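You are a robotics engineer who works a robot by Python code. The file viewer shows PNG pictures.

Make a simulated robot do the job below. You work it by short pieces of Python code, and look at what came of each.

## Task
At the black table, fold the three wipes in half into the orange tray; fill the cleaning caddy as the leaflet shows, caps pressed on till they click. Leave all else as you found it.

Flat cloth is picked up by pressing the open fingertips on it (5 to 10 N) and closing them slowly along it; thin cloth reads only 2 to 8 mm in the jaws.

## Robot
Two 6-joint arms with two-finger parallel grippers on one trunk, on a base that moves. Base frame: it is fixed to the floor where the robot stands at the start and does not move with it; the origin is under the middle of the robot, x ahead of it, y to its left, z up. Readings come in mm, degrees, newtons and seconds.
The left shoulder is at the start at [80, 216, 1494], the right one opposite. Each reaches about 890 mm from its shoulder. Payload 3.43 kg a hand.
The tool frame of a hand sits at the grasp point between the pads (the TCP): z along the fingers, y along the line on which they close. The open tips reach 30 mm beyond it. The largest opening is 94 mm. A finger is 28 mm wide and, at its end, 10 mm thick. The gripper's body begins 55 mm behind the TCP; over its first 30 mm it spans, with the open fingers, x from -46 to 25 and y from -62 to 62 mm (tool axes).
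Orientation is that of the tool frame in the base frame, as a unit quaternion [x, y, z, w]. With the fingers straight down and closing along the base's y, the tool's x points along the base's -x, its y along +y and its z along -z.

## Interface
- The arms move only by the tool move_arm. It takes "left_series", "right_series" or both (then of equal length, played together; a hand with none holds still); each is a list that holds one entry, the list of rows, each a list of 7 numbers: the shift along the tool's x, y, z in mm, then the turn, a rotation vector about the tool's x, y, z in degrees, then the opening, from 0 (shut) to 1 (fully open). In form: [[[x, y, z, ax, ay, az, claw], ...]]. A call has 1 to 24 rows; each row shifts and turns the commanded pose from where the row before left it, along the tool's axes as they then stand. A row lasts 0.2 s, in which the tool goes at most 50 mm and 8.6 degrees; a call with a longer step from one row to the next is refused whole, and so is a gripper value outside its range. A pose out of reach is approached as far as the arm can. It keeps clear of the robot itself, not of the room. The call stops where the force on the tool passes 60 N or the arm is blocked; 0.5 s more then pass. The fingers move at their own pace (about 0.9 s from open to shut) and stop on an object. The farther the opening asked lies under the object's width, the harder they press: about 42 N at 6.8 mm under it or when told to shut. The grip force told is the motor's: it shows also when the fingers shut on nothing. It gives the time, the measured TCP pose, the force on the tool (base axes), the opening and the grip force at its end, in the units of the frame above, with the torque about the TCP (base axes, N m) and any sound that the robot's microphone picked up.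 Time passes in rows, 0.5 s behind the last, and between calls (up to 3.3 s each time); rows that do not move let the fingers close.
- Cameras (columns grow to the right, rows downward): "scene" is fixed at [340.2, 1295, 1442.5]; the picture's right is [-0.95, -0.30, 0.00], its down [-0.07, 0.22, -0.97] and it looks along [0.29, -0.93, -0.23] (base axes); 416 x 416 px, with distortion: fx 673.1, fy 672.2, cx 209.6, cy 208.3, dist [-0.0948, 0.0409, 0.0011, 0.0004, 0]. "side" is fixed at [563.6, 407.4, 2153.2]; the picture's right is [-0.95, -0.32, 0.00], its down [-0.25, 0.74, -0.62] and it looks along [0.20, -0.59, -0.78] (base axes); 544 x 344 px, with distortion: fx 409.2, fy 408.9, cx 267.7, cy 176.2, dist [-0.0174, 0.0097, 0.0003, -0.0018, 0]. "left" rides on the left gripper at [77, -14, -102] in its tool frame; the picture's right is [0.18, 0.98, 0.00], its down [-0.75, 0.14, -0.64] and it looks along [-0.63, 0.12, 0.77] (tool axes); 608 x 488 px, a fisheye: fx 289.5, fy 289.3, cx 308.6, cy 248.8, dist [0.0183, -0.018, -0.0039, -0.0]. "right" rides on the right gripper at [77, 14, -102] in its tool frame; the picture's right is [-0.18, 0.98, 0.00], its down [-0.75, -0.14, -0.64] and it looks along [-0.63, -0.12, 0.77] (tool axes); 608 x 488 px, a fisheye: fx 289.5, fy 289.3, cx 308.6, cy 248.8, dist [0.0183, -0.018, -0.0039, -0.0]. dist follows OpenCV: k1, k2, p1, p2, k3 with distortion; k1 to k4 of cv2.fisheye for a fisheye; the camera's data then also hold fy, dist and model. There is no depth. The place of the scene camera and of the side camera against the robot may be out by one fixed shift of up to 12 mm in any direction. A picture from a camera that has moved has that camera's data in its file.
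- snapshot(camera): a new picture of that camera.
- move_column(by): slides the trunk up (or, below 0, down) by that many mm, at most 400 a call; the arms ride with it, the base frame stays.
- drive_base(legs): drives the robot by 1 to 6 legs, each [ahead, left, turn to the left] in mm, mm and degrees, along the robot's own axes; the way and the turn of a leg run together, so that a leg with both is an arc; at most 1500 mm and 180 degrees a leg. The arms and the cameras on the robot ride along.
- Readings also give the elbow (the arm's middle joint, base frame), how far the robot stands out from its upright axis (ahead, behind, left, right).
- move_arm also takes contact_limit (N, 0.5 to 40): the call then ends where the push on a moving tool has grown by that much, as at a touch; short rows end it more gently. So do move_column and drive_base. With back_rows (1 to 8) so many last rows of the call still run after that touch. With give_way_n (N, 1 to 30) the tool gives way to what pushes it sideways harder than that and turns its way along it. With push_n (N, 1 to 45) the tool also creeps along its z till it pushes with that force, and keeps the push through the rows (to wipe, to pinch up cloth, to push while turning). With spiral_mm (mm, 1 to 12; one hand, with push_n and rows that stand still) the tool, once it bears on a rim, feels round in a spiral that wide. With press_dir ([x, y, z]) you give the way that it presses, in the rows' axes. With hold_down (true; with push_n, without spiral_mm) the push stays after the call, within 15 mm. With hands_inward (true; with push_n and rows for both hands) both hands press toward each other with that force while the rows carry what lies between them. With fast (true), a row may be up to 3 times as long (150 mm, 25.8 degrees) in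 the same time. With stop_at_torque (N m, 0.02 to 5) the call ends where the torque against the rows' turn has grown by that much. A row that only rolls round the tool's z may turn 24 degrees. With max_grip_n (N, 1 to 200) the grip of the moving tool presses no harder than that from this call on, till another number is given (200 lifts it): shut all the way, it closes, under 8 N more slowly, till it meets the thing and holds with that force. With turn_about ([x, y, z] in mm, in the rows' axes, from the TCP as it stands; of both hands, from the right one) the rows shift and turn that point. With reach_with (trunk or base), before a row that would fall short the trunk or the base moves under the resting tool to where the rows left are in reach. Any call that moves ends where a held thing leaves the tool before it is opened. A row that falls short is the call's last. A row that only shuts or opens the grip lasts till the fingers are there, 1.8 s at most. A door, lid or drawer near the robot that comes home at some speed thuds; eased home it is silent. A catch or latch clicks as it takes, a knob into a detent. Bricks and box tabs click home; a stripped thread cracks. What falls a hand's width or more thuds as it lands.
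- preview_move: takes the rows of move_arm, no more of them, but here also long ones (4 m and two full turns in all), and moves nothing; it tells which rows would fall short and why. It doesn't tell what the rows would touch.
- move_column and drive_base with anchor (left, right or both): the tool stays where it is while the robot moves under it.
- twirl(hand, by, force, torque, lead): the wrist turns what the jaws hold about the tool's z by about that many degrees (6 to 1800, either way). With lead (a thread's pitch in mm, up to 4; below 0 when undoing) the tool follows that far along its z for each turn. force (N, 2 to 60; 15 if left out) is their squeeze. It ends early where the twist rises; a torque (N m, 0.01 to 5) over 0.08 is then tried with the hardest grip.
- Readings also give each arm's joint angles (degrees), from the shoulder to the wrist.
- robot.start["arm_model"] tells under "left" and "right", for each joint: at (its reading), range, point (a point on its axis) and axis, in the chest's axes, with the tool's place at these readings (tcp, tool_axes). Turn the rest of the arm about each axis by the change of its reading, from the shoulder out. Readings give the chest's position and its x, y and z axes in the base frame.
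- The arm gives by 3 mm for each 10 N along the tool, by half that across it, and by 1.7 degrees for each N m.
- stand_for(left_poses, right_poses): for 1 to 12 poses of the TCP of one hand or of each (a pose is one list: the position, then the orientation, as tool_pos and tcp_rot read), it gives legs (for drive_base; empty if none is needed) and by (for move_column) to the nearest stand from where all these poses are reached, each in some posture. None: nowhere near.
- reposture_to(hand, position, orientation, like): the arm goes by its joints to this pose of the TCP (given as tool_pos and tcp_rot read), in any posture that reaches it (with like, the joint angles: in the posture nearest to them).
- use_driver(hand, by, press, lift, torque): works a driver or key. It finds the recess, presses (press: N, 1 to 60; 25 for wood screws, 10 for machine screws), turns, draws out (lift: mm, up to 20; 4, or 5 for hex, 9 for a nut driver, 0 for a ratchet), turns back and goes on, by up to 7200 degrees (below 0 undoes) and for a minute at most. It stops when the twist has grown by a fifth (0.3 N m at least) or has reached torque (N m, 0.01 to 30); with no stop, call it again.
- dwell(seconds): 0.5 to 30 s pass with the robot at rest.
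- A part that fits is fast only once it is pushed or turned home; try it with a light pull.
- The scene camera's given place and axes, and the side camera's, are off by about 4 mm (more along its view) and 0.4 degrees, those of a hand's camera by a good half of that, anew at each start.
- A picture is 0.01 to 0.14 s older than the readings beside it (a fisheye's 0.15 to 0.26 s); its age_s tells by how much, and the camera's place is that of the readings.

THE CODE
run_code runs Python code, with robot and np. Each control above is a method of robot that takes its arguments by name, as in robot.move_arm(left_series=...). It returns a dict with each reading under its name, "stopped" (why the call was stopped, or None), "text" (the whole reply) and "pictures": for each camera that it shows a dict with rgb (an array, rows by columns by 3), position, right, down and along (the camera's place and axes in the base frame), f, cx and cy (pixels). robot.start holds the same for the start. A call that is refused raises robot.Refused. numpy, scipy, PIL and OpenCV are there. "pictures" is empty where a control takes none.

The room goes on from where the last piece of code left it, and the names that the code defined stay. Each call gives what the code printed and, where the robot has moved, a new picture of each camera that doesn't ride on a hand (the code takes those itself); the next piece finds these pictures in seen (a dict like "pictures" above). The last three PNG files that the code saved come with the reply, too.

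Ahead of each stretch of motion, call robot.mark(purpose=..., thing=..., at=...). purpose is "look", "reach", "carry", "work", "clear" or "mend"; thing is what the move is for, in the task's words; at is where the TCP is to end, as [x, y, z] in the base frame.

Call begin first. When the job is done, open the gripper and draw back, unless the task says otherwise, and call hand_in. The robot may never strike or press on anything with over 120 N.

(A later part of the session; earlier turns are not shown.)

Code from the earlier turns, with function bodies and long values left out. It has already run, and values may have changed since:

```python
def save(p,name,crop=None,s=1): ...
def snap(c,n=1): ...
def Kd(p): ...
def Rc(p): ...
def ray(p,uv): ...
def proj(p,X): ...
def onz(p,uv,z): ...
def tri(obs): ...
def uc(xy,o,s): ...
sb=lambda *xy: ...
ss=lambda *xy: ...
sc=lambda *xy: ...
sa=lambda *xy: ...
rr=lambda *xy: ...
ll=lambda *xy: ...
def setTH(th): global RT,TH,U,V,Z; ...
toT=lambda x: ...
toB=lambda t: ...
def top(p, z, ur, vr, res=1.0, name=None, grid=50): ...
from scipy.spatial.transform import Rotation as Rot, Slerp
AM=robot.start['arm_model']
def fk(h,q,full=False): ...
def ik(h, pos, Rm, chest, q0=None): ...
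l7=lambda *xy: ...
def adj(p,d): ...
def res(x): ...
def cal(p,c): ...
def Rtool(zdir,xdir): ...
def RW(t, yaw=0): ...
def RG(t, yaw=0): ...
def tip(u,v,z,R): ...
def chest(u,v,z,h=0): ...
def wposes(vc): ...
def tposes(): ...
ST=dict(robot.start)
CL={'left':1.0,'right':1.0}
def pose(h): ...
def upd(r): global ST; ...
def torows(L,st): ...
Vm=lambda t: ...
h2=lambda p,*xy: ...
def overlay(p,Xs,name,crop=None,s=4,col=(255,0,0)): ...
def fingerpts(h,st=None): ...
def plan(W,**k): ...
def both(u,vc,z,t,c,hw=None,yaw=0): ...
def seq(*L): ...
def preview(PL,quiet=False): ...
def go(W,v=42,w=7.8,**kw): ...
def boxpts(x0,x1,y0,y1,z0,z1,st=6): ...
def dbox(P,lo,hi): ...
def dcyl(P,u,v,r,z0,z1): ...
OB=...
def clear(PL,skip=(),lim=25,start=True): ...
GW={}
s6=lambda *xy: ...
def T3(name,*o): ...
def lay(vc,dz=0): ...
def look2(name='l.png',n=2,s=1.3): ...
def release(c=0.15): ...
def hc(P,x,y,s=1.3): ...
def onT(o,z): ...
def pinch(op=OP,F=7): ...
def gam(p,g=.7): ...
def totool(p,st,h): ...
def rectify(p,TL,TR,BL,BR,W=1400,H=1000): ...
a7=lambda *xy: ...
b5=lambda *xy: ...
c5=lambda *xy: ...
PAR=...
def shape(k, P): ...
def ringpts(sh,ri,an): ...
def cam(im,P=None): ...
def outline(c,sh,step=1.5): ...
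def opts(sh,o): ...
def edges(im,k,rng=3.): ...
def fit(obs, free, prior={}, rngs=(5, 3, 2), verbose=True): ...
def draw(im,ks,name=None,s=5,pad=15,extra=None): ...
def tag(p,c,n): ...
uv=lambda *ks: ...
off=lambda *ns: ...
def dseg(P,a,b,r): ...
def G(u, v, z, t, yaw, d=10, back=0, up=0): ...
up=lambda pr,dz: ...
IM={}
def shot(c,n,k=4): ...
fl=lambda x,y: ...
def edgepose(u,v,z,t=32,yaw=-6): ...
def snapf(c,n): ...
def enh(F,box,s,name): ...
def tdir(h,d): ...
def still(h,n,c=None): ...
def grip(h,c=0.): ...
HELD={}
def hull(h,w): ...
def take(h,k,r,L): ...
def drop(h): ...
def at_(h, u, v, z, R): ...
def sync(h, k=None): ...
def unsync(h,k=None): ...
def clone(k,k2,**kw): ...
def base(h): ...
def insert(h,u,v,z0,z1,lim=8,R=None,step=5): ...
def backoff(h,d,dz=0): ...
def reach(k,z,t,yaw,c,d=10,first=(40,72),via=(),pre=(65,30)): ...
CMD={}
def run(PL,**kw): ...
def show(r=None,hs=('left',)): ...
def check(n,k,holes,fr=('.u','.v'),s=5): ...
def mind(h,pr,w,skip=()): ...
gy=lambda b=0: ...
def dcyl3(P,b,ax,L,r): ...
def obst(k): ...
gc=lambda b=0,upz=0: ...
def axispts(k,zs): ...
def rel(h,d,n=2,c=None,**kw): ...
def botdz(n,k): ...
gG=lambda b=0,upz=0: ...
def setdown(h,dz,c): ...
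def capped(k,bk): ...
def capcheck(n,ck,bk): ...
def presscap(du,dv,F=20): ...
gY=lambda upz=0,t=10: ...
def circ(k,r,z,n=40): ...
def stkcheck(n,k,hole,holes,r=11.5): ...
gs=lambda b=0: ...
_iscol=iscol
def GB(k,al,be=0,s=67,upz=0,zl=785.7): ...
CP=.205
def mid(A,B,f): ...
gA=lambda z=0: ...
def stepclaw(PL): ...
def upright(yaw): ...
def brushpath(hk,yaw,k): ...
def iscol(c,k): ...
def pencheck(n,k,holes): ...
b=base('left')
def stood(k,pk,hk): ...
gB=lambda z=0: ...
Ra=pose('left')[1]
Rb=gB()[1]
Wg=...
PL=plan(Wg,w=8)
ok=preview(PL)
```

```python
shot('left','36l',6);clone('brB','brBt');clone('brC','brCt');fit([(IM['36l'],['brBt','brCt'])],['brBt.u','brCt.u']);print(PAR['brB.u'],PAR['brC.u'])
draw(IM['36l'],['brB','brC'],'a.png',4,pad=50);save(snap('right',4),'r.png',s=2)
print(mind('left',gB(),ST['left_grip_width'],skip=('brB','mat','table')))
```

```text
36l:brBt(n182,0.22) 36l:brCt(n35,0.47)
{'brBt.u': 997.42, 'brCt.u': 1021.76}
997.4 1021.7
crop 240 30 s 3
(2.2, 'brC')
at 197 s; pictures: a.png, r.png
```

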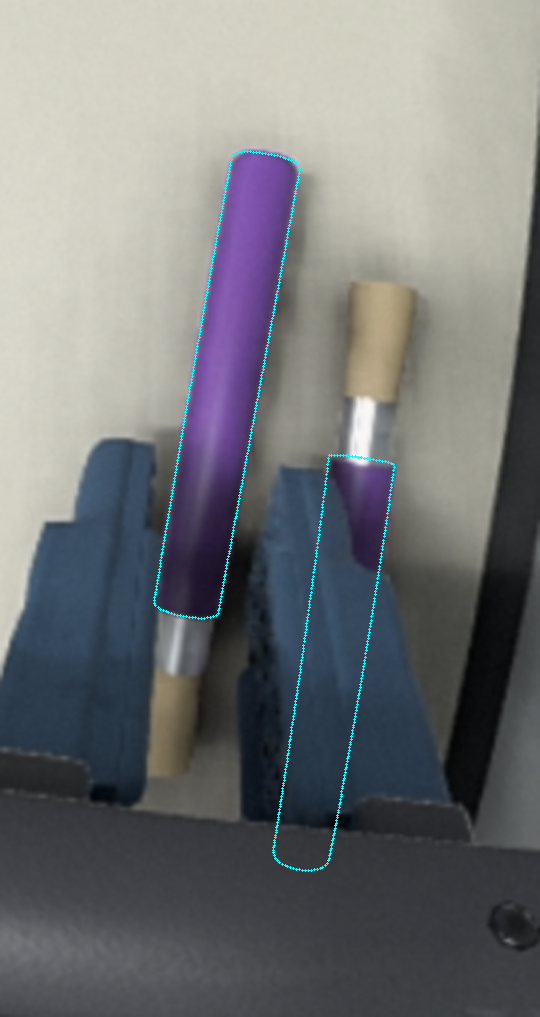

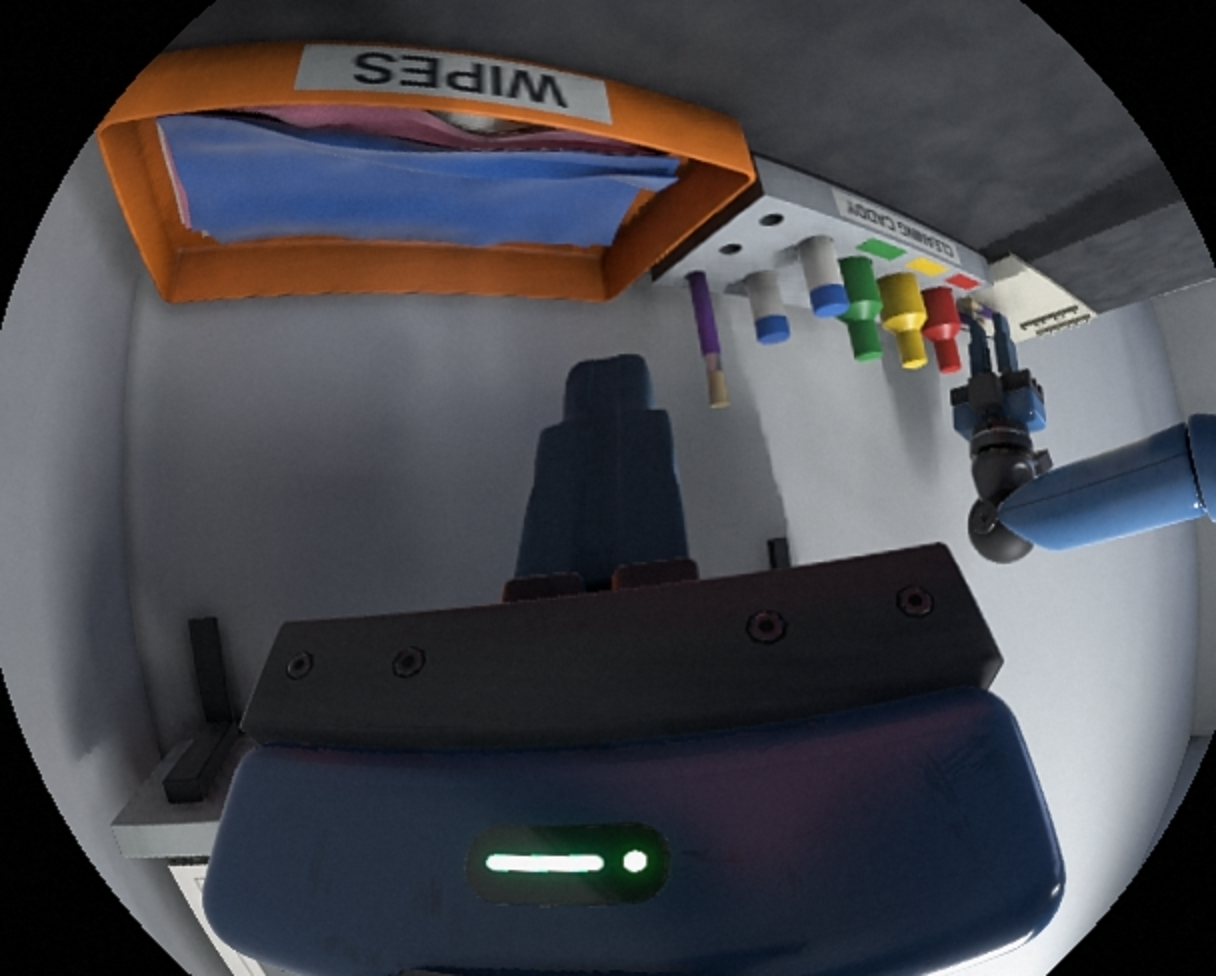

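```python
print(pose('left')[0], toT(pose('left')[0]), CL, gB()[0])
r=run(plan({'left':[gB()+(CP,)]},v=7),contact_limit=5);CMD.pop('left',None)
grip('left');GW['left']=12.7
print(ST.get('text','') if isinstance(ST,dict) else ST)
```

```text
[ 950.2 -306.6  833.2] [991.4 118.5 833.2] {'left': 0.205, 'right': 0.0} [ 950.1 -307.4  818.7]
t 198.1 stopped: None
  left tcpT [992.  117.5 818.5] zdir [0.029, 0.356, -0.934] F [-0.3  0.6  0.7] w 19.6 g 0.0 q [5.4, 31.3, 0.0, 62.8, -20.6, -90.1, -100.7]
  err left [ 0.4 -0.3 -0.2] 0.19
t 198.8 stopped: None
  left tcpT [992.2 117.4 819.1] zdir [0.029, 0.356, -0.934] F [-0.7  0.8  0.8] w 11.6 g 42.2 q [5.4, 31.4, 0.0, 62.8, -20.6, -90.2, -100.7]
t: 198.8
left_tool_pos: [950.5, -308.0, 819.1]
left_tcp_rot: [0.847, 0.5, 0.157, -0.091]
left_force: [-0.3, 1.0, 0.8]
left_mean force: [-0.16, 0.78, 0.54]
left_torque: [-0.15, -0.05, -0.04]
left_grip_width: 11.6
left_gripper_force: 42.2
left_joint angles: [5.4, 31.4, 0.0, 62.8, -20.6, -90.2, -100.7]
left_elbow: [613.0, -268.0, 1025.0]
right_tool_pos: [586.3, -759.9, 969.7]
right_tcp_rot: [-0.083, 0.916, 0.036, 0.39]
right_force: [-0.9, -0.5, -0.4]
right_mean force: [-0.85, -0.56, -0.39]
right_torque: [0.07, -0.13, 0.12]
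right_grip_width: 0.0
right_gripper_force: 32.8
right_joint angles: [18.2, -3.5, 0.0, 130.3, 35.2, -93.9, -39.8]
right_elbow: [237.0, -599.0, 951.0]
left joints allow a turn about the tool's z of: [70.0, -270.0]
trunk travel left (down, up): [-647.0, 193.0]
robot x, y, heading: [241.3, -359.1, -24.3]
stands out: [670.0, 380.0, 400.0, 360.0]
chest position: [242.5, -360.1, 1315.0]
chest axes: [[0.9109, -0.4126, -0.0001], [0.4126, 0.9109, 0.0001], [0.0, -0.0001, 1.0]]
at 199 s; pictures: scene, side
```

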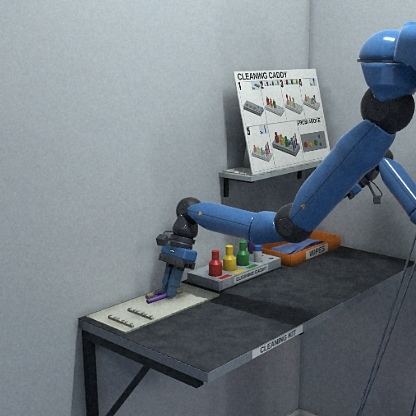

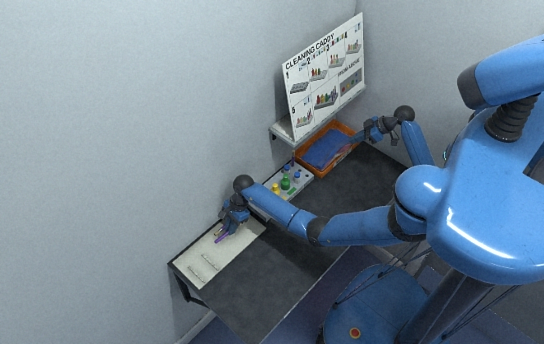

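```python
shot('left','37l',6);clone('brB','brBt');fit([(IM['37l'],['brBt'])],uv('brBt')+['brBt.yaw']);
print({k:round(v,2) for k,v in PAR.items() if k.startswith('brB')})
```

```text
37l:brBt(n165,0.31)
{'brBt.u': 997.26, 'brBt.v': 196.71, 'brBt.yaw': -94.06}
{'brB.u': 997.4, 'brB.v': 196.25, 'brB.yaw': -94.23, 'brB.dz': -0.01, 'brB.el': 0.0, 'brB0.u': 997.52, 'brB0.v': 196.18, 'brB0.dz': 0.0, 'brB0.yaw': -94.31, 'brB0.el': 0.0, 'brBt.u': 997.26, 'brBt.v': 196.71, 'brBt.dz': -0.01, 'brBt.yaw': -94.06, 'brBt.el': 0.0}
at 199 s; pictures: none, as the robot has not moved
```

```python
clone('brBt','brB');take('left','brB',6.4,123)
for yw in (5,8):
    Wc,R5=brushpath('hB2',yw,'brB'); PLc=plan(Wc,v=40,w=8); print(yw,len(PLc['left'])); clear(PLc,lim=30,skip=('mat',)); print(preview(PLc))
    print('end',mind('left',at_('left',PAR['hB2.u'],PAR['hB2.v'],785,R5),12.7))
```

```text
in hand: base [64.4 -0.9 54.3] axis [-0.9  0.  -0.4]
5 21
clearance {('left', 'wall'): (22.8, 0.0), ('left', 'table'): (4.4, 0.0), ('left', 'brC'): (5.0, 0.0), ('left', 'caddy'): (9.0, 21.0), ('left', 'penA'): (19.8, 21.0)}
21 rows; every row is in reach
True
end (-20.1, 'caddy')
8 21
clearance {('left', 'wall'): (22.8, 0.0), ('left', 'table'): (4.4, 0.0), ('left', 'brC'): (5.0, 0.0), ('left', 'caddy'): (9.0, 21.0), ('left', 'penA'): (19.8, 21.0)}
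21 rows; every row is in reach
True
end (-20.1, 'caddy')
at 199 s; pictures: scene, side
```

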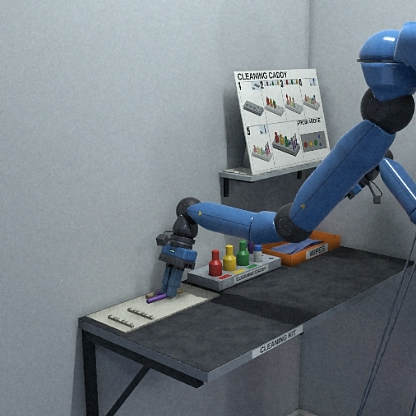

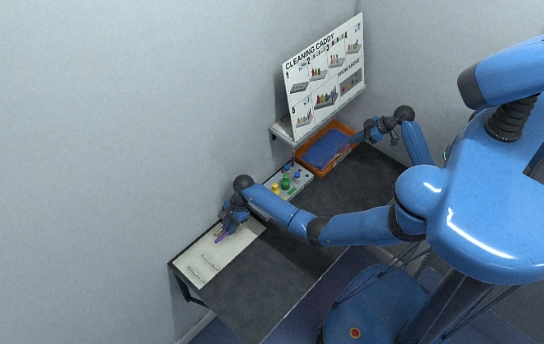

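```python
Wc,R5=brushpath('hB2',5,'brB')
hh=HELD.pop('left')
e=None
HELD['left']=hh;e=at_('left',PAR['hB2.u'],PAR['hB2.v'],785,R5);HELD.pop('left')
m=mind('left',e,19.6);print('empty hand at end',m, mind('left',e,19.6,skip=('caddy','table','mat')))
HELD['left']=hh
assert m[0]>2
robot.mark(purpose='carry',thing='second brush',at=e[0].tolist()); go(Wc,v=40,w=8)
```

```text
empty hand at end (14.7, 'stk2') (14.7, 'stk2')
t 203.5 stopped: None
  left tcpT [ 956.3 -271.4  899.7] zdir [0.931, 0.082, -0.357] F [-1.1  0.6  2.8] w 11.6 g 42.3 q [-41.7, 10.4, 0.0, 87.7, -56.7, -54.1, 62.0]
  err left [ 0.3 -1.  -0.8] 0.18
at 203 s; pictures: scene, side
```

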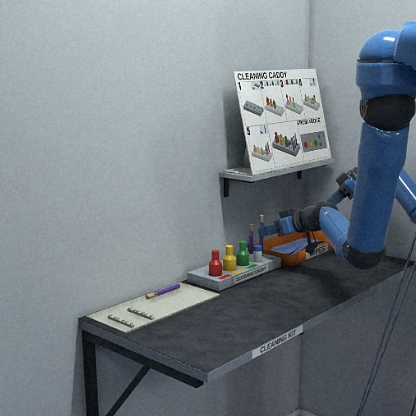

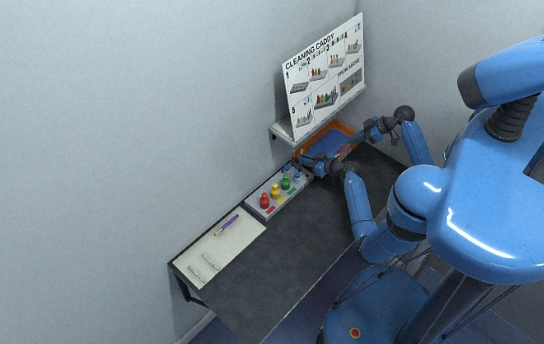

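```python
pencheck('38','penB',['hB1','hB2']);print(PAR['hB2.u'],PAR['hB2.v'],base('left'))
```

```text
expected {'.u': 984.03, '.v': -269.49, '.dz': 35.21, '.a': 0.01, '.b': -0.17}
38l:penB(n147,0.27) 38l:hB1(n59,0.15) 38l:hB2(n23,0.39) 38l:hB1(n25,0.09) 38l:hB2(n18,0.34) 38r:penB(n53,0.57) 38r:hB1(n6,0.71)
{'penB.u': 963.21, 'penB.v': -275.12, 'penB.dz': 40.41, 'penB.a': -0.17, 'penB.b': -0.13, '38l.o0': 3.46, '38l.o1': -0.38, '38l.o2': -0.22, '38r.o0': -7.74, '38r.o1': 6.19, '38r.o2': -2.2}
crop 261 7 s 3
crop 332 89 s 8
983.695342530785 -268.6455485274646 [ 984.  -269.5  820.2]
at 203 s; pictures: a.png, b.png
```

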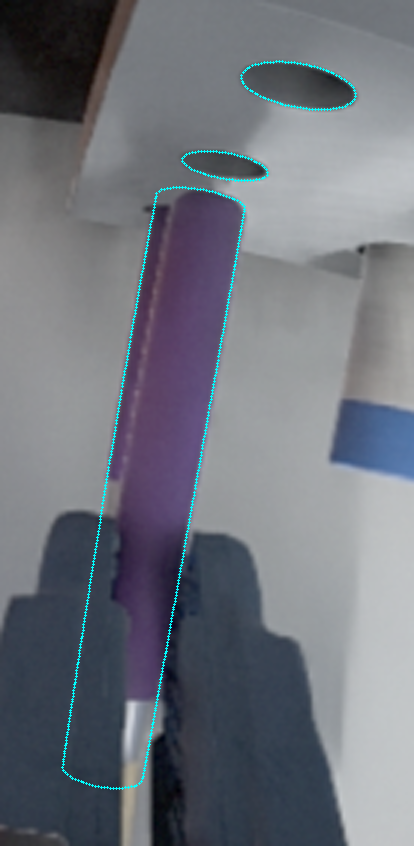

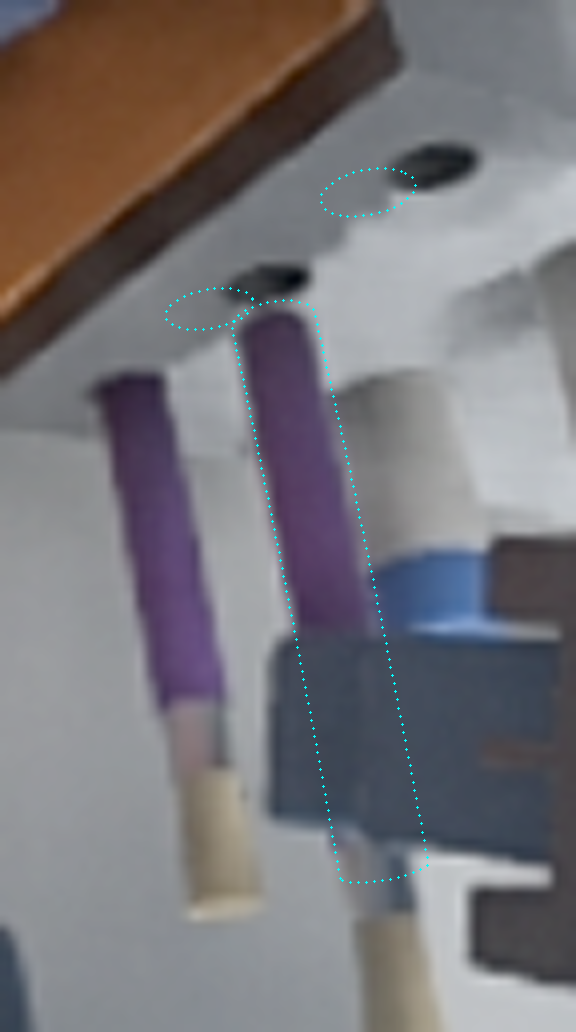

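```python
sync('left','penB')
for x in off('38l','38r'): PAR[x]=0.
print({k:round(v,2) for k,v in PAR.items() if '.o' in k and k[:2] in('35','36','34','33')})
for c,nm in(('l','a.png'),('r','b.png')):
    im=dict(IM['38'+c]);im['rgb']=gam(im,.6)['rgb'];draw(im,['penB','hB1','hB2'],nm,8,pad=20)
```

```text
{'34l.o0': 0.03, '34l.o1': -1.49, '34l.o2': 0.97, '34r.o0': -0.14, '34r.o1': -1.48, '34r.o2': -0.16}
crop 269 9 s 4
crop 339 86 s 8
at 203 s; pictures: a.png, b.png
```

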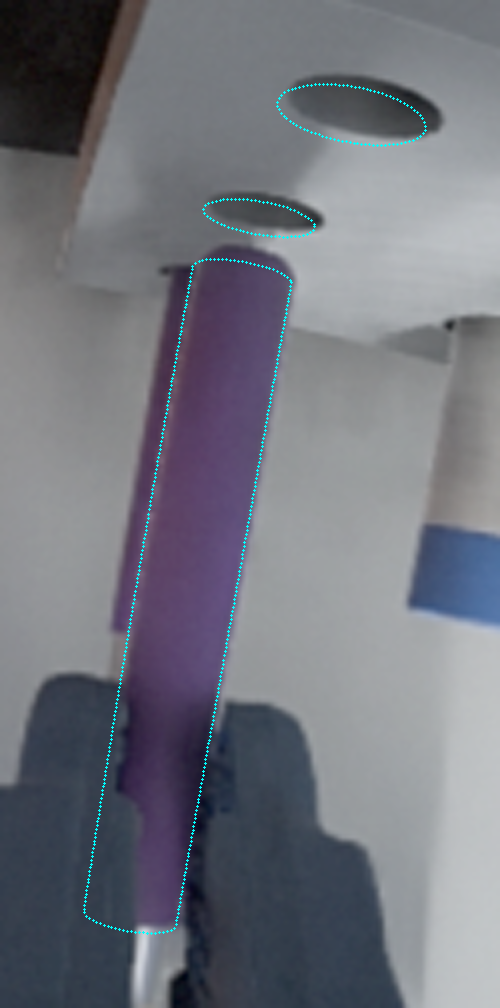

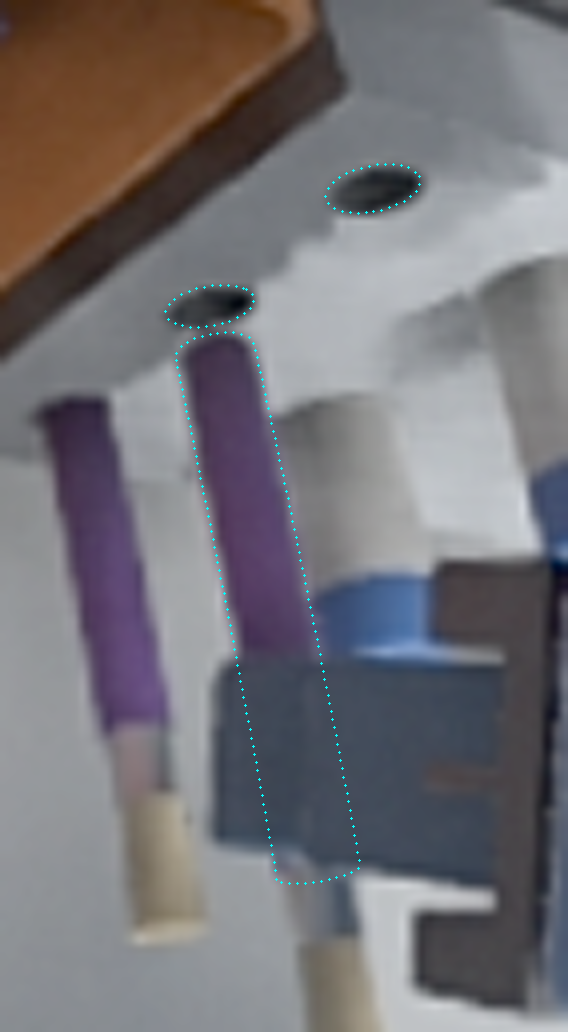

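```python
def pencheck2(n,k,holes,new=True):
    if new: shot('left',n+'l',10);shot('right',n+'r',10)
    sync('left',k);p0={x:float(PAR[k+x]) for x in('.u','.v','.dz','.a','.b')};print('expected',{a:round(b,2) for a,b in p0.items()})
    o=off(n+'l',n+'r')
    for x in o:PAR[x]=0.
    PAR[n+'l.o1']=-1.2
    obs=[];oh=[]
    for c in'lr':
        im=dict(IM[n+c]);im['mask']={k:lambda X,px:X[:,2]<PAR['zm']+PAR[k+'.dz']+52}
        g=dict(im);g['rgb']=gam(im,.75)['rgb'];obs+=[(im,[k]),(g,holes),(im,holes)];oh+=[(g,holes),(im,holes)]
    fit(oh,o,{x:(0,.8) for x in o},rngs=(2.5,2))
    fit(obs,[k+x for x in('.u','.v','.dz','.a','.b')]+o,{**{x:(0,.8) for x in o},k+'.u':(p0['.u'],.7),k+'.v':(p0['.v'],.7),k+'.dz':(p0['.dz'],.7),k+'.a':(p0['.a'],.5),k+'.b':(p0['.b'],.5)},rngs=(2,1.5))
    for c,nm in(('l','a.png'),('r','b.png')):
        im=dict(IM[n+c]);im['rgb']=gam(im,.6)['rgb'];draw(im,[k]+holes,nm,8,pad=20)
pencheck2('38','penB',['hB1','hB2'],False)
```

```text
expected {'.u': 984.03, '.v': -269.49, '.dz': 35.21, '.a': 0.01, '.b': -0.17}
38l:hB1(n58,0.14) 38l:hB2(n23,0.16) 38l:hB1(n24,0.23) 38l:hB2(n18,0.13) 38r:hB1(n19,0.09) 38r:hB2(n8,0.22) 38r:hB1(n9,0.08)
{'38l.o0': 1.96, '38l.o1': -0.74, '38l.o2': 0.45, '38r.o0': 0.01, '38r.o1': -0.36, '38r.o2': -0.45}
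38l:penB(n89,0.15) 38l:hB1(n58,0.13) 38l:hB2(n23,0.13) 38l:hB1(n25,0.25) 38l:hB2(n18,0.08) 38r:penB(n51,0.30) 38r:hB1(n19,0.09) 38r:hB2(n7,0.32) 38r:hB1(n9,0.02)
{'penB.u': 983.88, 'penB.v': -270.4, 'penB.dz': 34.37, 'penB.a': -0.17, 'penB.b': -0.07, '38l.o0': 1.83, '38l.o1': -0.74, '38l.o2': 0.51, '38r.o0': -0.1, '38r.o1': -0.75, '38r.o2': -0.31}
crop 270 7 s 4
crop 339 86 s 8
at 203 s; pictures: a.png, b.png
```

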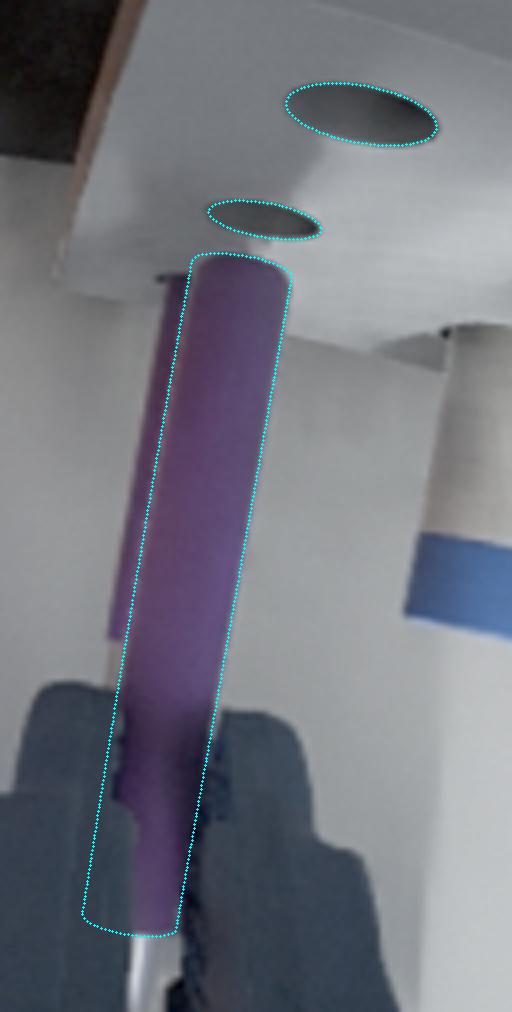

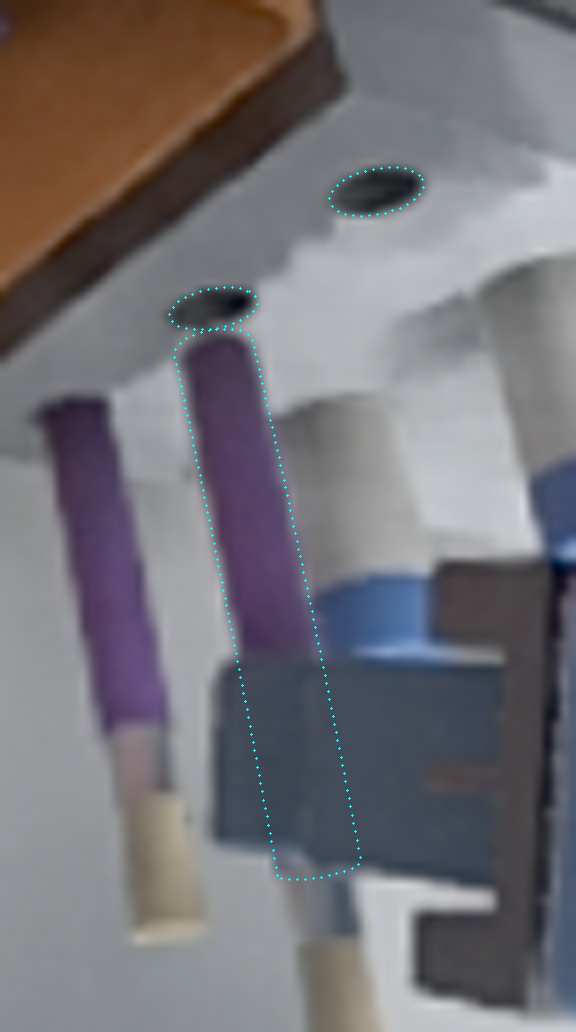

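```python
print(CMD.get('left'), pose('left')[0])
```

```text
None [ 755.4 -646.2  899.7]
at 203 s; pictures: none, as the robot has not moved
```

```python
b=base('left');r=insert('left',b[0]-.2,b[1]+1.6,817,784,lim=5,step=4)
```

```text
t 206.3 stopped: stopped in row 10 (left hand): the force on the tool changed by as much as was asked; the commanded pose now lies on the row's line, as far along as the tool got
  left tcpT [ 955.8 -269.2  865.2] zdir [0.931, 0.08, -0.355] F [0.5 0.2 4.6] w 11.6 g 41.8 q [-41.5, 10.2, 0.0, 81.6, -60.8, -50.6, 68.7]
  > stopped in row 10 (left hand): the force on the tool changed by as much as was asked; the commanded pose now lies on the row's line, as far along as the tool got
  err left [-0.3  0.6  1.7] 0.18
base [ 983.7 -267.4  785.7]
at 206 s; pictures: scene, side
```

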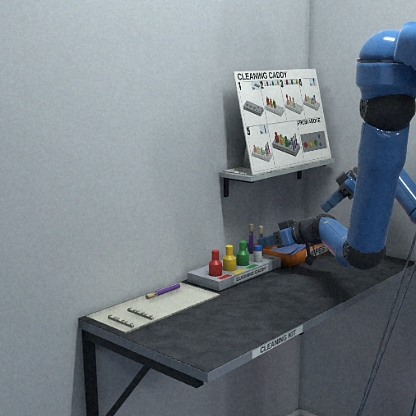

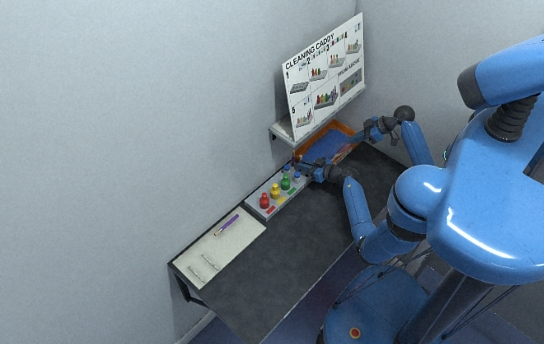

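```python
stood('brB','penB','hB2')
CL['left']=CP
for al,be,s in ((21,0,68),(17,8,68),(19,6,68),(21,8,68),(21,10,68),(17,10,70),(21,12,68)):
    g=GB('brC',al,be,s=s)
    print(al,be,s,toT(g[0]),mind('left',g,19.6,skip=('brC','mat','table')),mind('left',g,19.6,skip=('mat','wall','table')))
CL['left']=0.
```

```text
21 0 68 [1021.7  133.3  818.7] (-6.7, 'wall') (2.8, 'brC')
17 8 68 [1017.7  131.4  820.3] (4.1, 'wall') (2.8, 'brC')
19 6 68 [1018.7  132.4  820. ] (1.1, 'wall') (2.8, 'brC')
21 8 68 [1017.7  133.3  820.5] (3.7, 'wall') (2.8, 'brC')
21 10 68 [1016.6  133.3  820.8] (6.5, 'wall') (2.8, 'brC')
17 10 70 [1016.6  133.4  820.6] (7.0, 'wall') (2.8, 'brC')
21 12 68 [1015.4  133.3  821.1] (9.4, 'wall') (2.8, 'brC')
at 206 s; pictures: none, as the robot has not moved
```

```python
gC=lambda z=0:GB('brC',18,10,s=68,upz=z)
CL['left']=CP
Ra=pose('left')[1];Rb=gC()[1]
print('turn',np.degrees(Rot.from_matrix(Ra.T@Rb).magnitude()))
W3={'left':[backoff('left',35,0)+(CP,),(toB([885,-268,900]),Ra,CP),(toB([858,-180,915]),mid(Ra,Rb,.12),CP),(toB([870,-30,920]),mid(Ra,Rb,.5),CP),(toB([965,95,895]),mid(Ra,Rb,.9),CP),gC(35)+(CP,),gC(14)+(CP,)]}
PL3=plan(W3,v=40,w=8);print(len(PL3['left']));clear(PL3,lim=30,skip=('mat',));print(preview(PL3))
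CL['left']=0.
print(ST.keys() if isinstance(ST,dict) else '')
ch=(np.array(ST['chest position']),np.array(ST['chest axes']).T)
q=np.array(ST['left_joint angles'],float)
for i,(p,R,c) in enumerate(PL3['left']):
    q,e=ik('left',p,R,ch,q)
    if i%2==0 or i==len(PL3['left'])-1: print(i,toT(p),np.round(q),round(e,1))
print(AM['left']['range'])
```

```text
turn 110.46224896383
19
clearance {('left', 'table'): (18.4, 19.0), ('left', 'caddy'): (29.3, 0.0), ('left', 'stk1'): (26.3, 0.0), ('left', 'stk2'): (13.7, 0.0), ('left', 'penA'): (22.3, 0.0), ('left', 'penB'): (1.0, 0.0), ('left', 'wall'): (6.9, 19.0), ('left', 'brC'): (5.6, 19.0)}
19 rows; every row is in reach
True
dict_keys(['stopped', 'text', 't', 'left_tool_pos', 'left_tcp_rot', 'left_force', 'left_torque', 'left_grip_width', 'left_gripper_force', 'left_joint angles', 'left_elbow', 'right_tool_pos', 'right_tcp_rot', 'right_force', 'right_torque', 'right_grip_width', 'right_gripper_force', 'right_joint angles', 'right_elbow', "left joints allow a turn about the tool's z of", 'trunk travel left (down, up)', 'robot x, y, heading', 'stands out', 'chest position', 'chest axes', 'stopped in row 10 (left hand)', 'pictures'])
0 [ 935.4 -271.6  872.4] [-44.   8.   0.  86. -60. -53.  68.] 0.0
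2 [ 872.9 -251.9  906.5] [-48.  -1.   0. 103. -57. -63.  63.] 0.0
4 [ 858.  -174.9  915.3] [-40.  -8.   0. 116. -45. -66.  60.] 0.0
6 [ 860.5 -110.5  918.3] [-28.  -9.   0. 123. -30. -73.  57.] 0.0
8 [865.8 -58.6 919.8] [-15.  -6.   0. 125. -17. -82.  55.] 0.0
10 [875.8  -9.6 919.4] [ -3.  -0.   0. 123.  -5. -92.  56.] 0.0
12 [904.1  34.5 913.5] [   7.    9.    0.  114.    5. -100.   60.] 0.0
14 [947.   78.1 901.3] [  15.   20.    0.   97.   13. -103.   66.] 0.0
16 [1002.9  123.   875.5] [ 20.  34.   0.  69.  19. -98.  70.] 0.0
18 [1016.6  131.9  834.7] [ 21.  38.   0.  54.  20. -89.  68.] 0.0
[[-107.0, 107.0], [-66.0, 124.0], [0.0, 0.0], [2.0, 147.0], [-164.0, 164.0], [-115.0, 115.0], [-172.0, 172.0]]
at 206 s; pictures: scene, side
```

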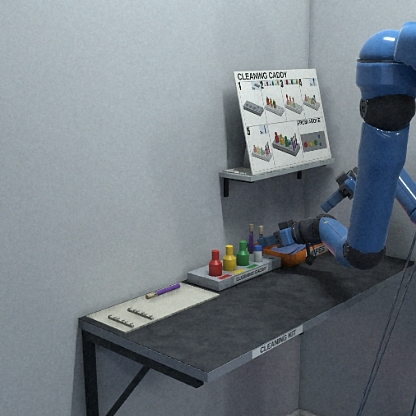

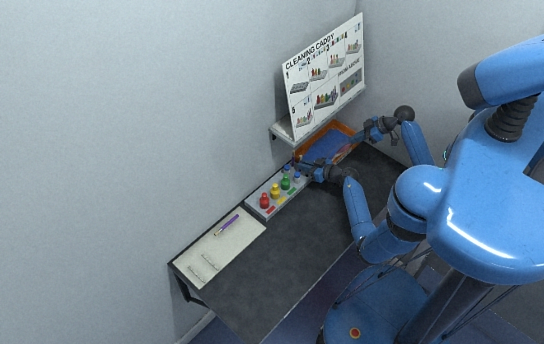

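```python
gC=lambda z=0,zl=785.7:GB('brC',17,9,s=68,upz=z,zl=zl)
CL['left']=CP
Ra=pose('left')[1];Rb=gC()[1]
W3={'left':[backoff('left',35,0)+(CP,),(toB([885,-268,900]),Ra,CP),(toB([858,-180,915]),mid(Ra,Rb,.12),CP),(toB([870,-30,920]),mid(Ra,Rb,.5),CP),(toB([955,95,895]),mid(Ra,Rb,.92),CP),(gC(35)[0]+toB([-9,0,0]),Rb,CP),gC(15)+(CP,)]}
PL3=plan(W3,v=40,w=8);clear(PL3,lim=30,skip=('mat',));assert preview(PL3)
CL['left']=0.
robot.mark(purpose='clear',thing='second brush',at=backoff('left',35,0)[0].tolist());grip('left',CP)
robot.mark(purpose='reach',thing='third brush',at=gC()[0].tolist());go(W3,v=40,w=8)
```

```text
clearance {('left', 'table'): (19.4, 0.0), ('left', 'caddy'): (29.3, 0.0), ('left', 'stk1'): (26.3, 0.0), ('left', 'stk2'): (13.7, 0.0), ('left', 'penA'): (22.3, 0.0), ('left', 'penB'): (1.0, 0.0), ('left', 'wall'): (5.5, 20.0), ('left', 'brC'): (6.3, 20.0)}
20 rows; every row is in reach
t 207.6 stopped: None
  left tcpT [ 956.  -269.5  865.5] zdir [0.931, 0.083, -0.355] F [-0.4  1.1  2.7] w 19.6 g 0.2 q [-41.6, 10.3, 0.0, 81.7, -60.8, -50.6, 68.6]
t 212.0 stopped: None
  left tcpT [1015.9  131.9  835.8] zdir [0.14, -0.29, -0.947] F [-1.6 -0.3  1.7] w 19.6 g 0.0 q [20.2, 38.6, 0.0, 53.7, 18.8, -90.3, 68.8]
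  err left [-1.2  0.5  0.4] 0.63
at 212 s; pictures: scene, side
```

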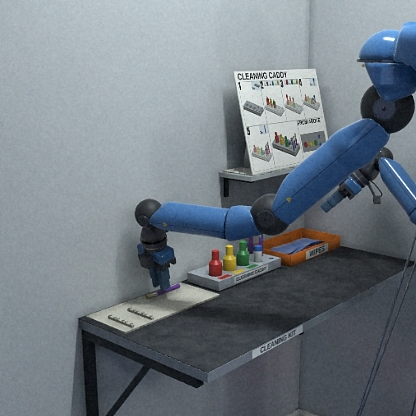

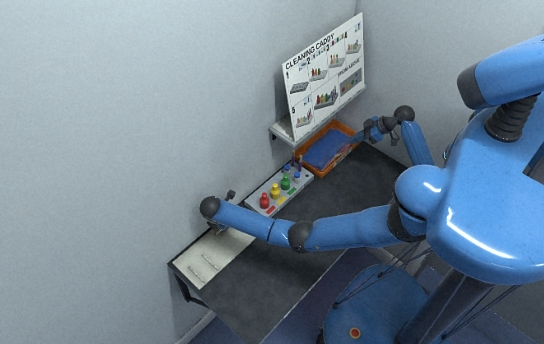

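```python
shot('left','39l',8);clone('brC','brCt');print({k:round(v,2) for k,v in PAR.items() if k.startswith('brC.')})
fit([(IM['39l'],['brCt'])],uv('brCt')+['brCt.yaw'])
im=dict(IM['39l']);im['rgb']=gam(im,.7)['rgb'];draw(im,['brCt'],'a.png',4,pad=70)
from PIL import Image
Image.fromarray(IM['39l']['rgb'].astype(np.uint8)).save('b.png')
```

```text
{'brC.u': 1021.7, 'brC.v': 54.58, 'brC.yaw': 89.99, 'brC.dz': 0.34, 'brC.el': 0.0}
39l:brCt(n189,0.19)
{'brCt.u': 1023.19, 'brCt.v': 54.1, 'brCt.yaw': 90.03}
crop 219 4 s 3
at 212 s; pictures: a.png, b.png
```

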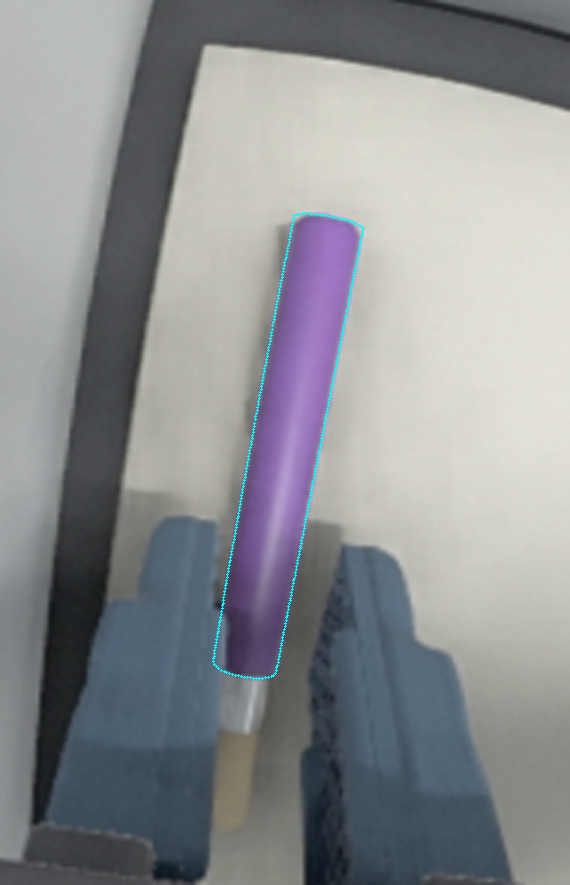

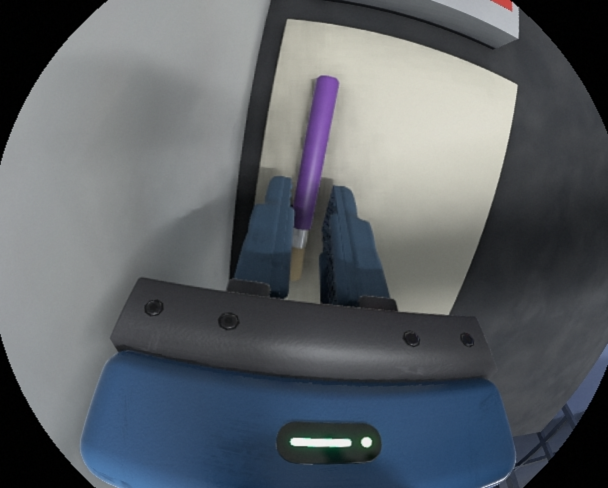

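```python
PAR['brC.u']=1022.7;PAR['brC.v']=54.3
g=gC(0,785.2);print(toT(g[0]),mind('left',g,19.6,skip=('mat','table','brC')))
r=run(plan({'left':[g+(CP,)]},v=7),contact_limit=5);CMD.pop('left',None)
F=np.array(ST['left_force']);print(F)
if abs(toT(pose('left')[0])[2]-toT(g[0])[2])<1.6:
    grip('left');GW['left']=12.7
```

```text
[1018.2  131.1  819.9] (4.5, 'wall')
t 213.2 stopped: None
  left tcpT [1019.   130.8  820.5] zdir [0.153, -0.289, -0.945] F [-1.  -0.1  1.1] w 19.6 g 0.1 q [20.1, 39.0, 0.0, 50.1, 19.0, -86.6, 67.6]
  err left [ 0.8 -0.3  0.6] 0.28
[-1.   0.3  1.1]
t 213.9 stopped: None
  left tcpT [1019.1  131.   820.6] zdir [0.16, -0.294, -0.942] F [-0.7  0.4  3.3] w 11.0 g 41.7 q [20.2, 38.8, 0.0, 50.2, 19.5, -86.4, 67.4]
at 214 s; pictures: scene, side
```

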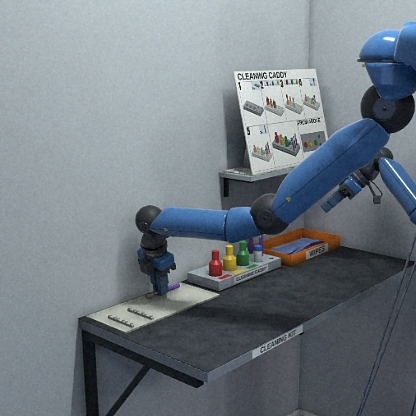

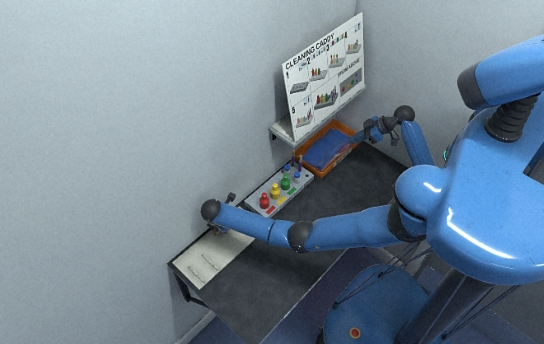

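```python
shot('left','40l',8);clone('brC','brCt')
fit([(IM['40l'],['brCt'])],uv('brCt')+['brCt.yaw'])
im=dict(IM['40l']);im['rgb']=gam(im,.7)['rgb'];draw(im,['brCt'],'a.png',5,pad=50)
im=dict(IM['37l']);im['rgb']=gam(im,.7)['rgb'];draw(im,['brB'],'b.png',5,pad=50)
p,R=pose('left');b,ax,_,_=shape('brCt',PAR);bt=R.T@(toB(b)-p);at=R.T@toB(ax);print(bt,at)
for x in(-14,0,14): 
    s=(x-bt[0])/at[0];print(x,s,bt+s*at)
```

```text
40l:brCt(n166,0.26)
{'brCt.u': 1024.57, 'brCt.v': 54.29, 'brCt.yaw': 90.18}
crop 239 21 s 4
crop 239 20 s 4
[64.7 -0.4 50.7] [-1.   0.  -0.3]
-14 82.3480541139257 [-14.   -0.3  26.4]
0 67.69784945172363 [ 0.  -0.3 30.8]
14 53.04764478952155 [14.  -0.4 35.1]
at 214 s; pictures: a.png, b.png
```

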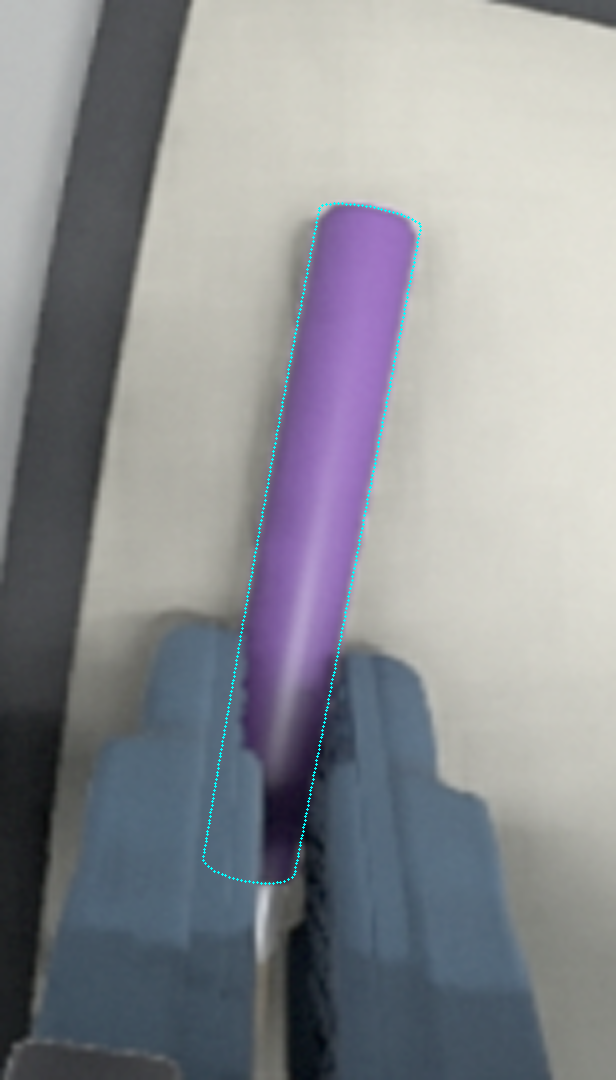

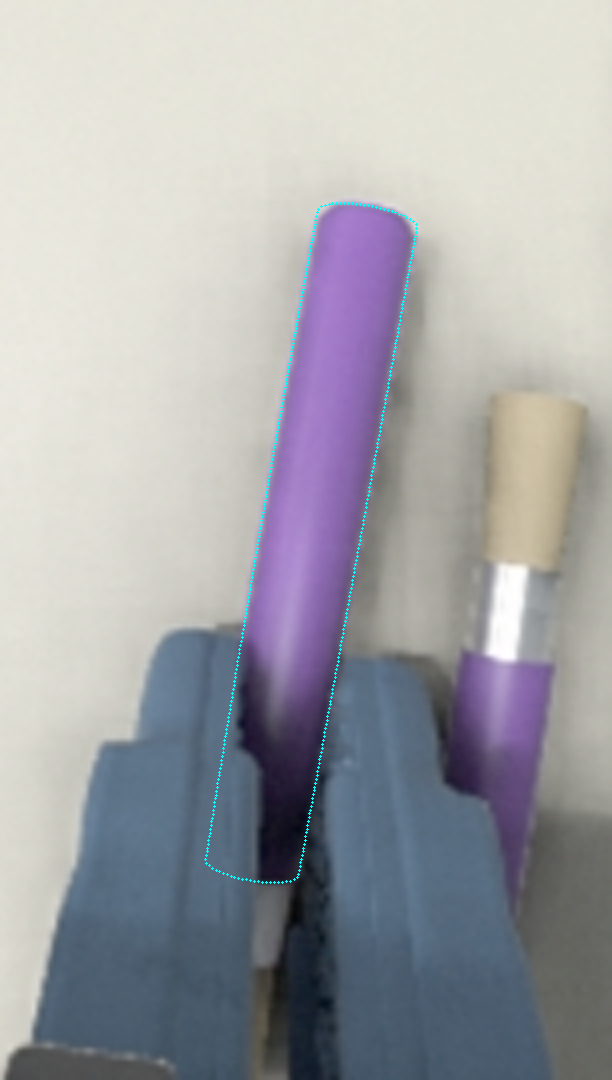

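```python
clone('brCt','brC');take('left','brC',6.4,123)
def pathC(yaw):
    Ra=pose('left')[1];Rb=upright(yaw);p=pose('left')[0];hu,hv=PAR['hB1.u'],PAR['hB1.v'];e=at_('left',hu,hv,821,Rb);t=toT(p)
    return {'left':[(p+toB([-8,0,28]),Ra,0.),(toB([t[0]-65,t[1]-20,900]),mid(Ra,Rb,.15),0.),(toB([850,-30,920]),mid(Ra,Rb,.6),0.),(toB([835,-185,915]),mid(Ra,Rb,.93),0.),at_('left',878,hv-2,836,Rb)+(0.,),at_('left',hu-22,hv-1,829,Rb)+(0.,),e+(0.,)]},Rb
for yw in (0,5,10):
    Wc,R5=pathC(yw); PLc=plan(Wc,v=38,w=7.5); print(yw,len(PLc['left'])); clear(PLc,lim=45,skip=('mat',)); print(preview(PLc))
    e=at_('left',PAR['hB1.u'],PAR['hB1.v'],785,R5);hh=HELD.pop('left')
    print('end',toT(e[0]),mind('left',e,19.6),mind('left',e,19.6,skip=('stk1','stk2','penB','penA')),mind('left',e,19.6,skip=('stk1','stk2','penB','penA','caddy','tray')));HELD['left']=hh
    ch=(np.array(ST['chest position']),np.array(ST['chest axes']).T);print(ik('left',e[0],e[1],ch,[-41,10,0,82,-60,-50,68]))
print(OB.keys())
```

```text
in hand: base [64.7 -0.4 50.7] axis [-1.   0.  -0.3]
0 21
clearance {('left', 'wall'): (4.2, 0.0), ('left', 'table'): (4.8, 0.0), ('left', 'caddy'): (9.0, 21.0), ('left', 'trayfront'): (41.9, 19.3), ('left', 'tray'): (37.9, 21.0), ('left', 'stk2'): (29.4, 21.0), ('left', 'penB'): (19.6, 21.0)}
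21 rows; every row is in reach
True
end [ 914.3 -268.6  861.8] (9.2, 'table') (9.2, 'table') (9.2, 'table')
(array([-44.3,   2.9,   0. ,  87.8, -65.4, -46.8,  72. ]), np.float64(1.5717745589489398e-12))
5 21
clearance {('left', 'wall'): (4.2, 0.0), ('left', 'table'): (4.8, 0.0), ('left', 'caddy'): (9.0, 21.0), ('left', 'tray'): (37.9, 20.7), ('left', 'trayfront'): (41.9, 19.3), ('left', 'stk2'): (30.4, 21.0), ('left', 'penB'): (19.7, 21.0)}
21 rows; every row is in reach
True
end [ 914.3 -271.2  861.8] (9.2, 'table') (9.2, 'table') (9.2, 'table')
(array([-46.3,   5.3,   0. ,  85. , -68.2, -53.1,  76.2]), np.float64(6.896904171335596e-11))
10 21
clearance {('left', 'wall'): (4.2, 0.0), ('left', 'table'): (4.8, 0.0), ('left', 'caddy'): (9.0, 21.0), ('left', 'tray'): (38.0, 21.0), ('left', 'trayfront'): (41.9, 19.3), ('left', 'stk2'): (31.4, 21.0), ('left', 'penB'): (19.7, 21.0)}
21 rows; every row is in reach
True
end [ 914.7 -273.7  861.8] (9.2, 'table') (9.2, 'table') (9.2, 'table')
(array([-47.9,   7.9,   0. ,  81.7, -70.2, -59.1,  79.8]), np.float64(1.3287746913806482e-07))
dict_keys(['wall', 'rwall', 'shelf', 'bracket', 'table', 'trayfront', 'trayback', 'caddy', 'rests', 'mat', 'tray', 'botR', 'botG', 'botY', 'stk1', 'stk2', 'penA', 'penB'])
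at 214 s; pictures: scene, side
```

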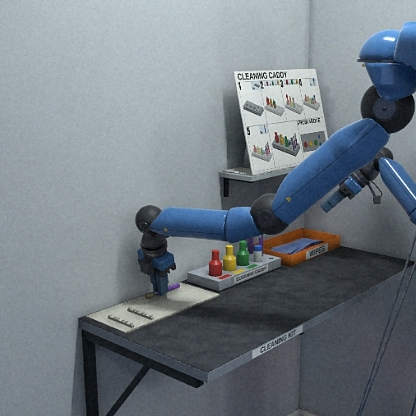

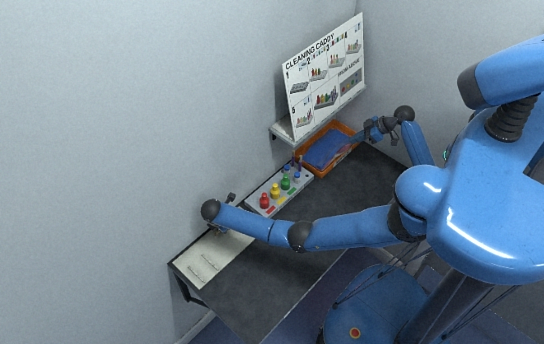

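```python
Wc,R5=pathC(3)
robot.mark(purpose='carry',thing='third brush',at=at_('left',PAR['hB1.u'],PAR['hB1.v'],785,R5)[0].tolist()); go(Wc,v=35,w=7)
```

```text
t 219.0 stopped: None
  left tcpT [ 914.  -270.4  897.5] zdir [0.953, 0.046, -0.299] F [-1.6  0.7  2.2] w 11.0 g 42.3 q [-45.4, 3.9, 0.0, 93.3, -62.0, -53.3, 66.5]
  err left [-0.3 -0.3 -0.3] 0.39
at 219 s; pictures: scene, side
```

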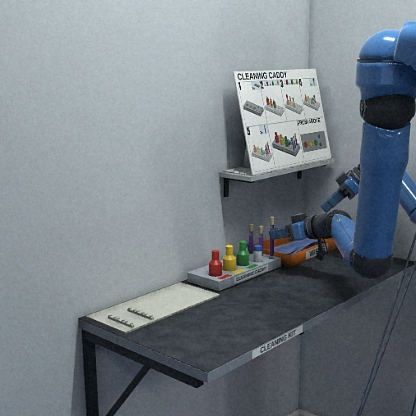

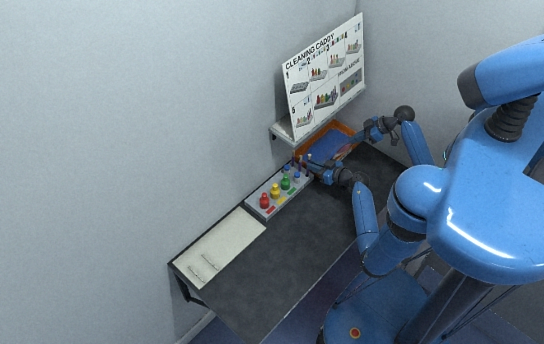

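```python
print([k for k in PAR if k.startswith('penC')])
try: shape('penC',PAR)
except Exception as e: print('shape',repr(e)); clone('penB','penC')
pencheck2('41','penC',['hB1']);print(PAR['hB1.u'],PAR['hB1.v'],base('left'))
```

```text
[]
shape KeyError('penC.a')
expected {'.u': 943.0, '.v': -269.3, '.dz': 35.6, '.a': 0.29, '.b': -0.02}
41l:hB1(n38,0.09) 41l:hB1(n18,0.09) 41r:hB1(n17,0.06) 41r:hB1(n5,0.13)
{'41l.o0': 0.51, '41l.o1': -0.85, '41l.o2': 0.5, '41r.o0': -0.14, '41r.o1': -0.17, '41r.o2': -0.38}
41l:penC(n91,0.12) 41l:hB1(n38,0.11) 41l:hB1(n17,0.12) 41r:penC(n59,0.24) 41r:hB1(n17,0.12)
{'penC.u': 942.66, 'penC.v': -270.37, 'penC.dz': 35.01, 'penC.a': -0.02, 'penC.b': -0.07, '41l.o0': 0.4, '41l.o1': -0.76, '41l.o2': 0.53, '41r.o0': -0.27, '41r.o1': -0.52, '41r.o2': -0.3}
crop 269 37 s 4
crop 359 86 s 8
943.660939786715 -268.92296375540855 [ 943.  -269.3  820.6]
at 219 s; pictures: a.png, b.png
```

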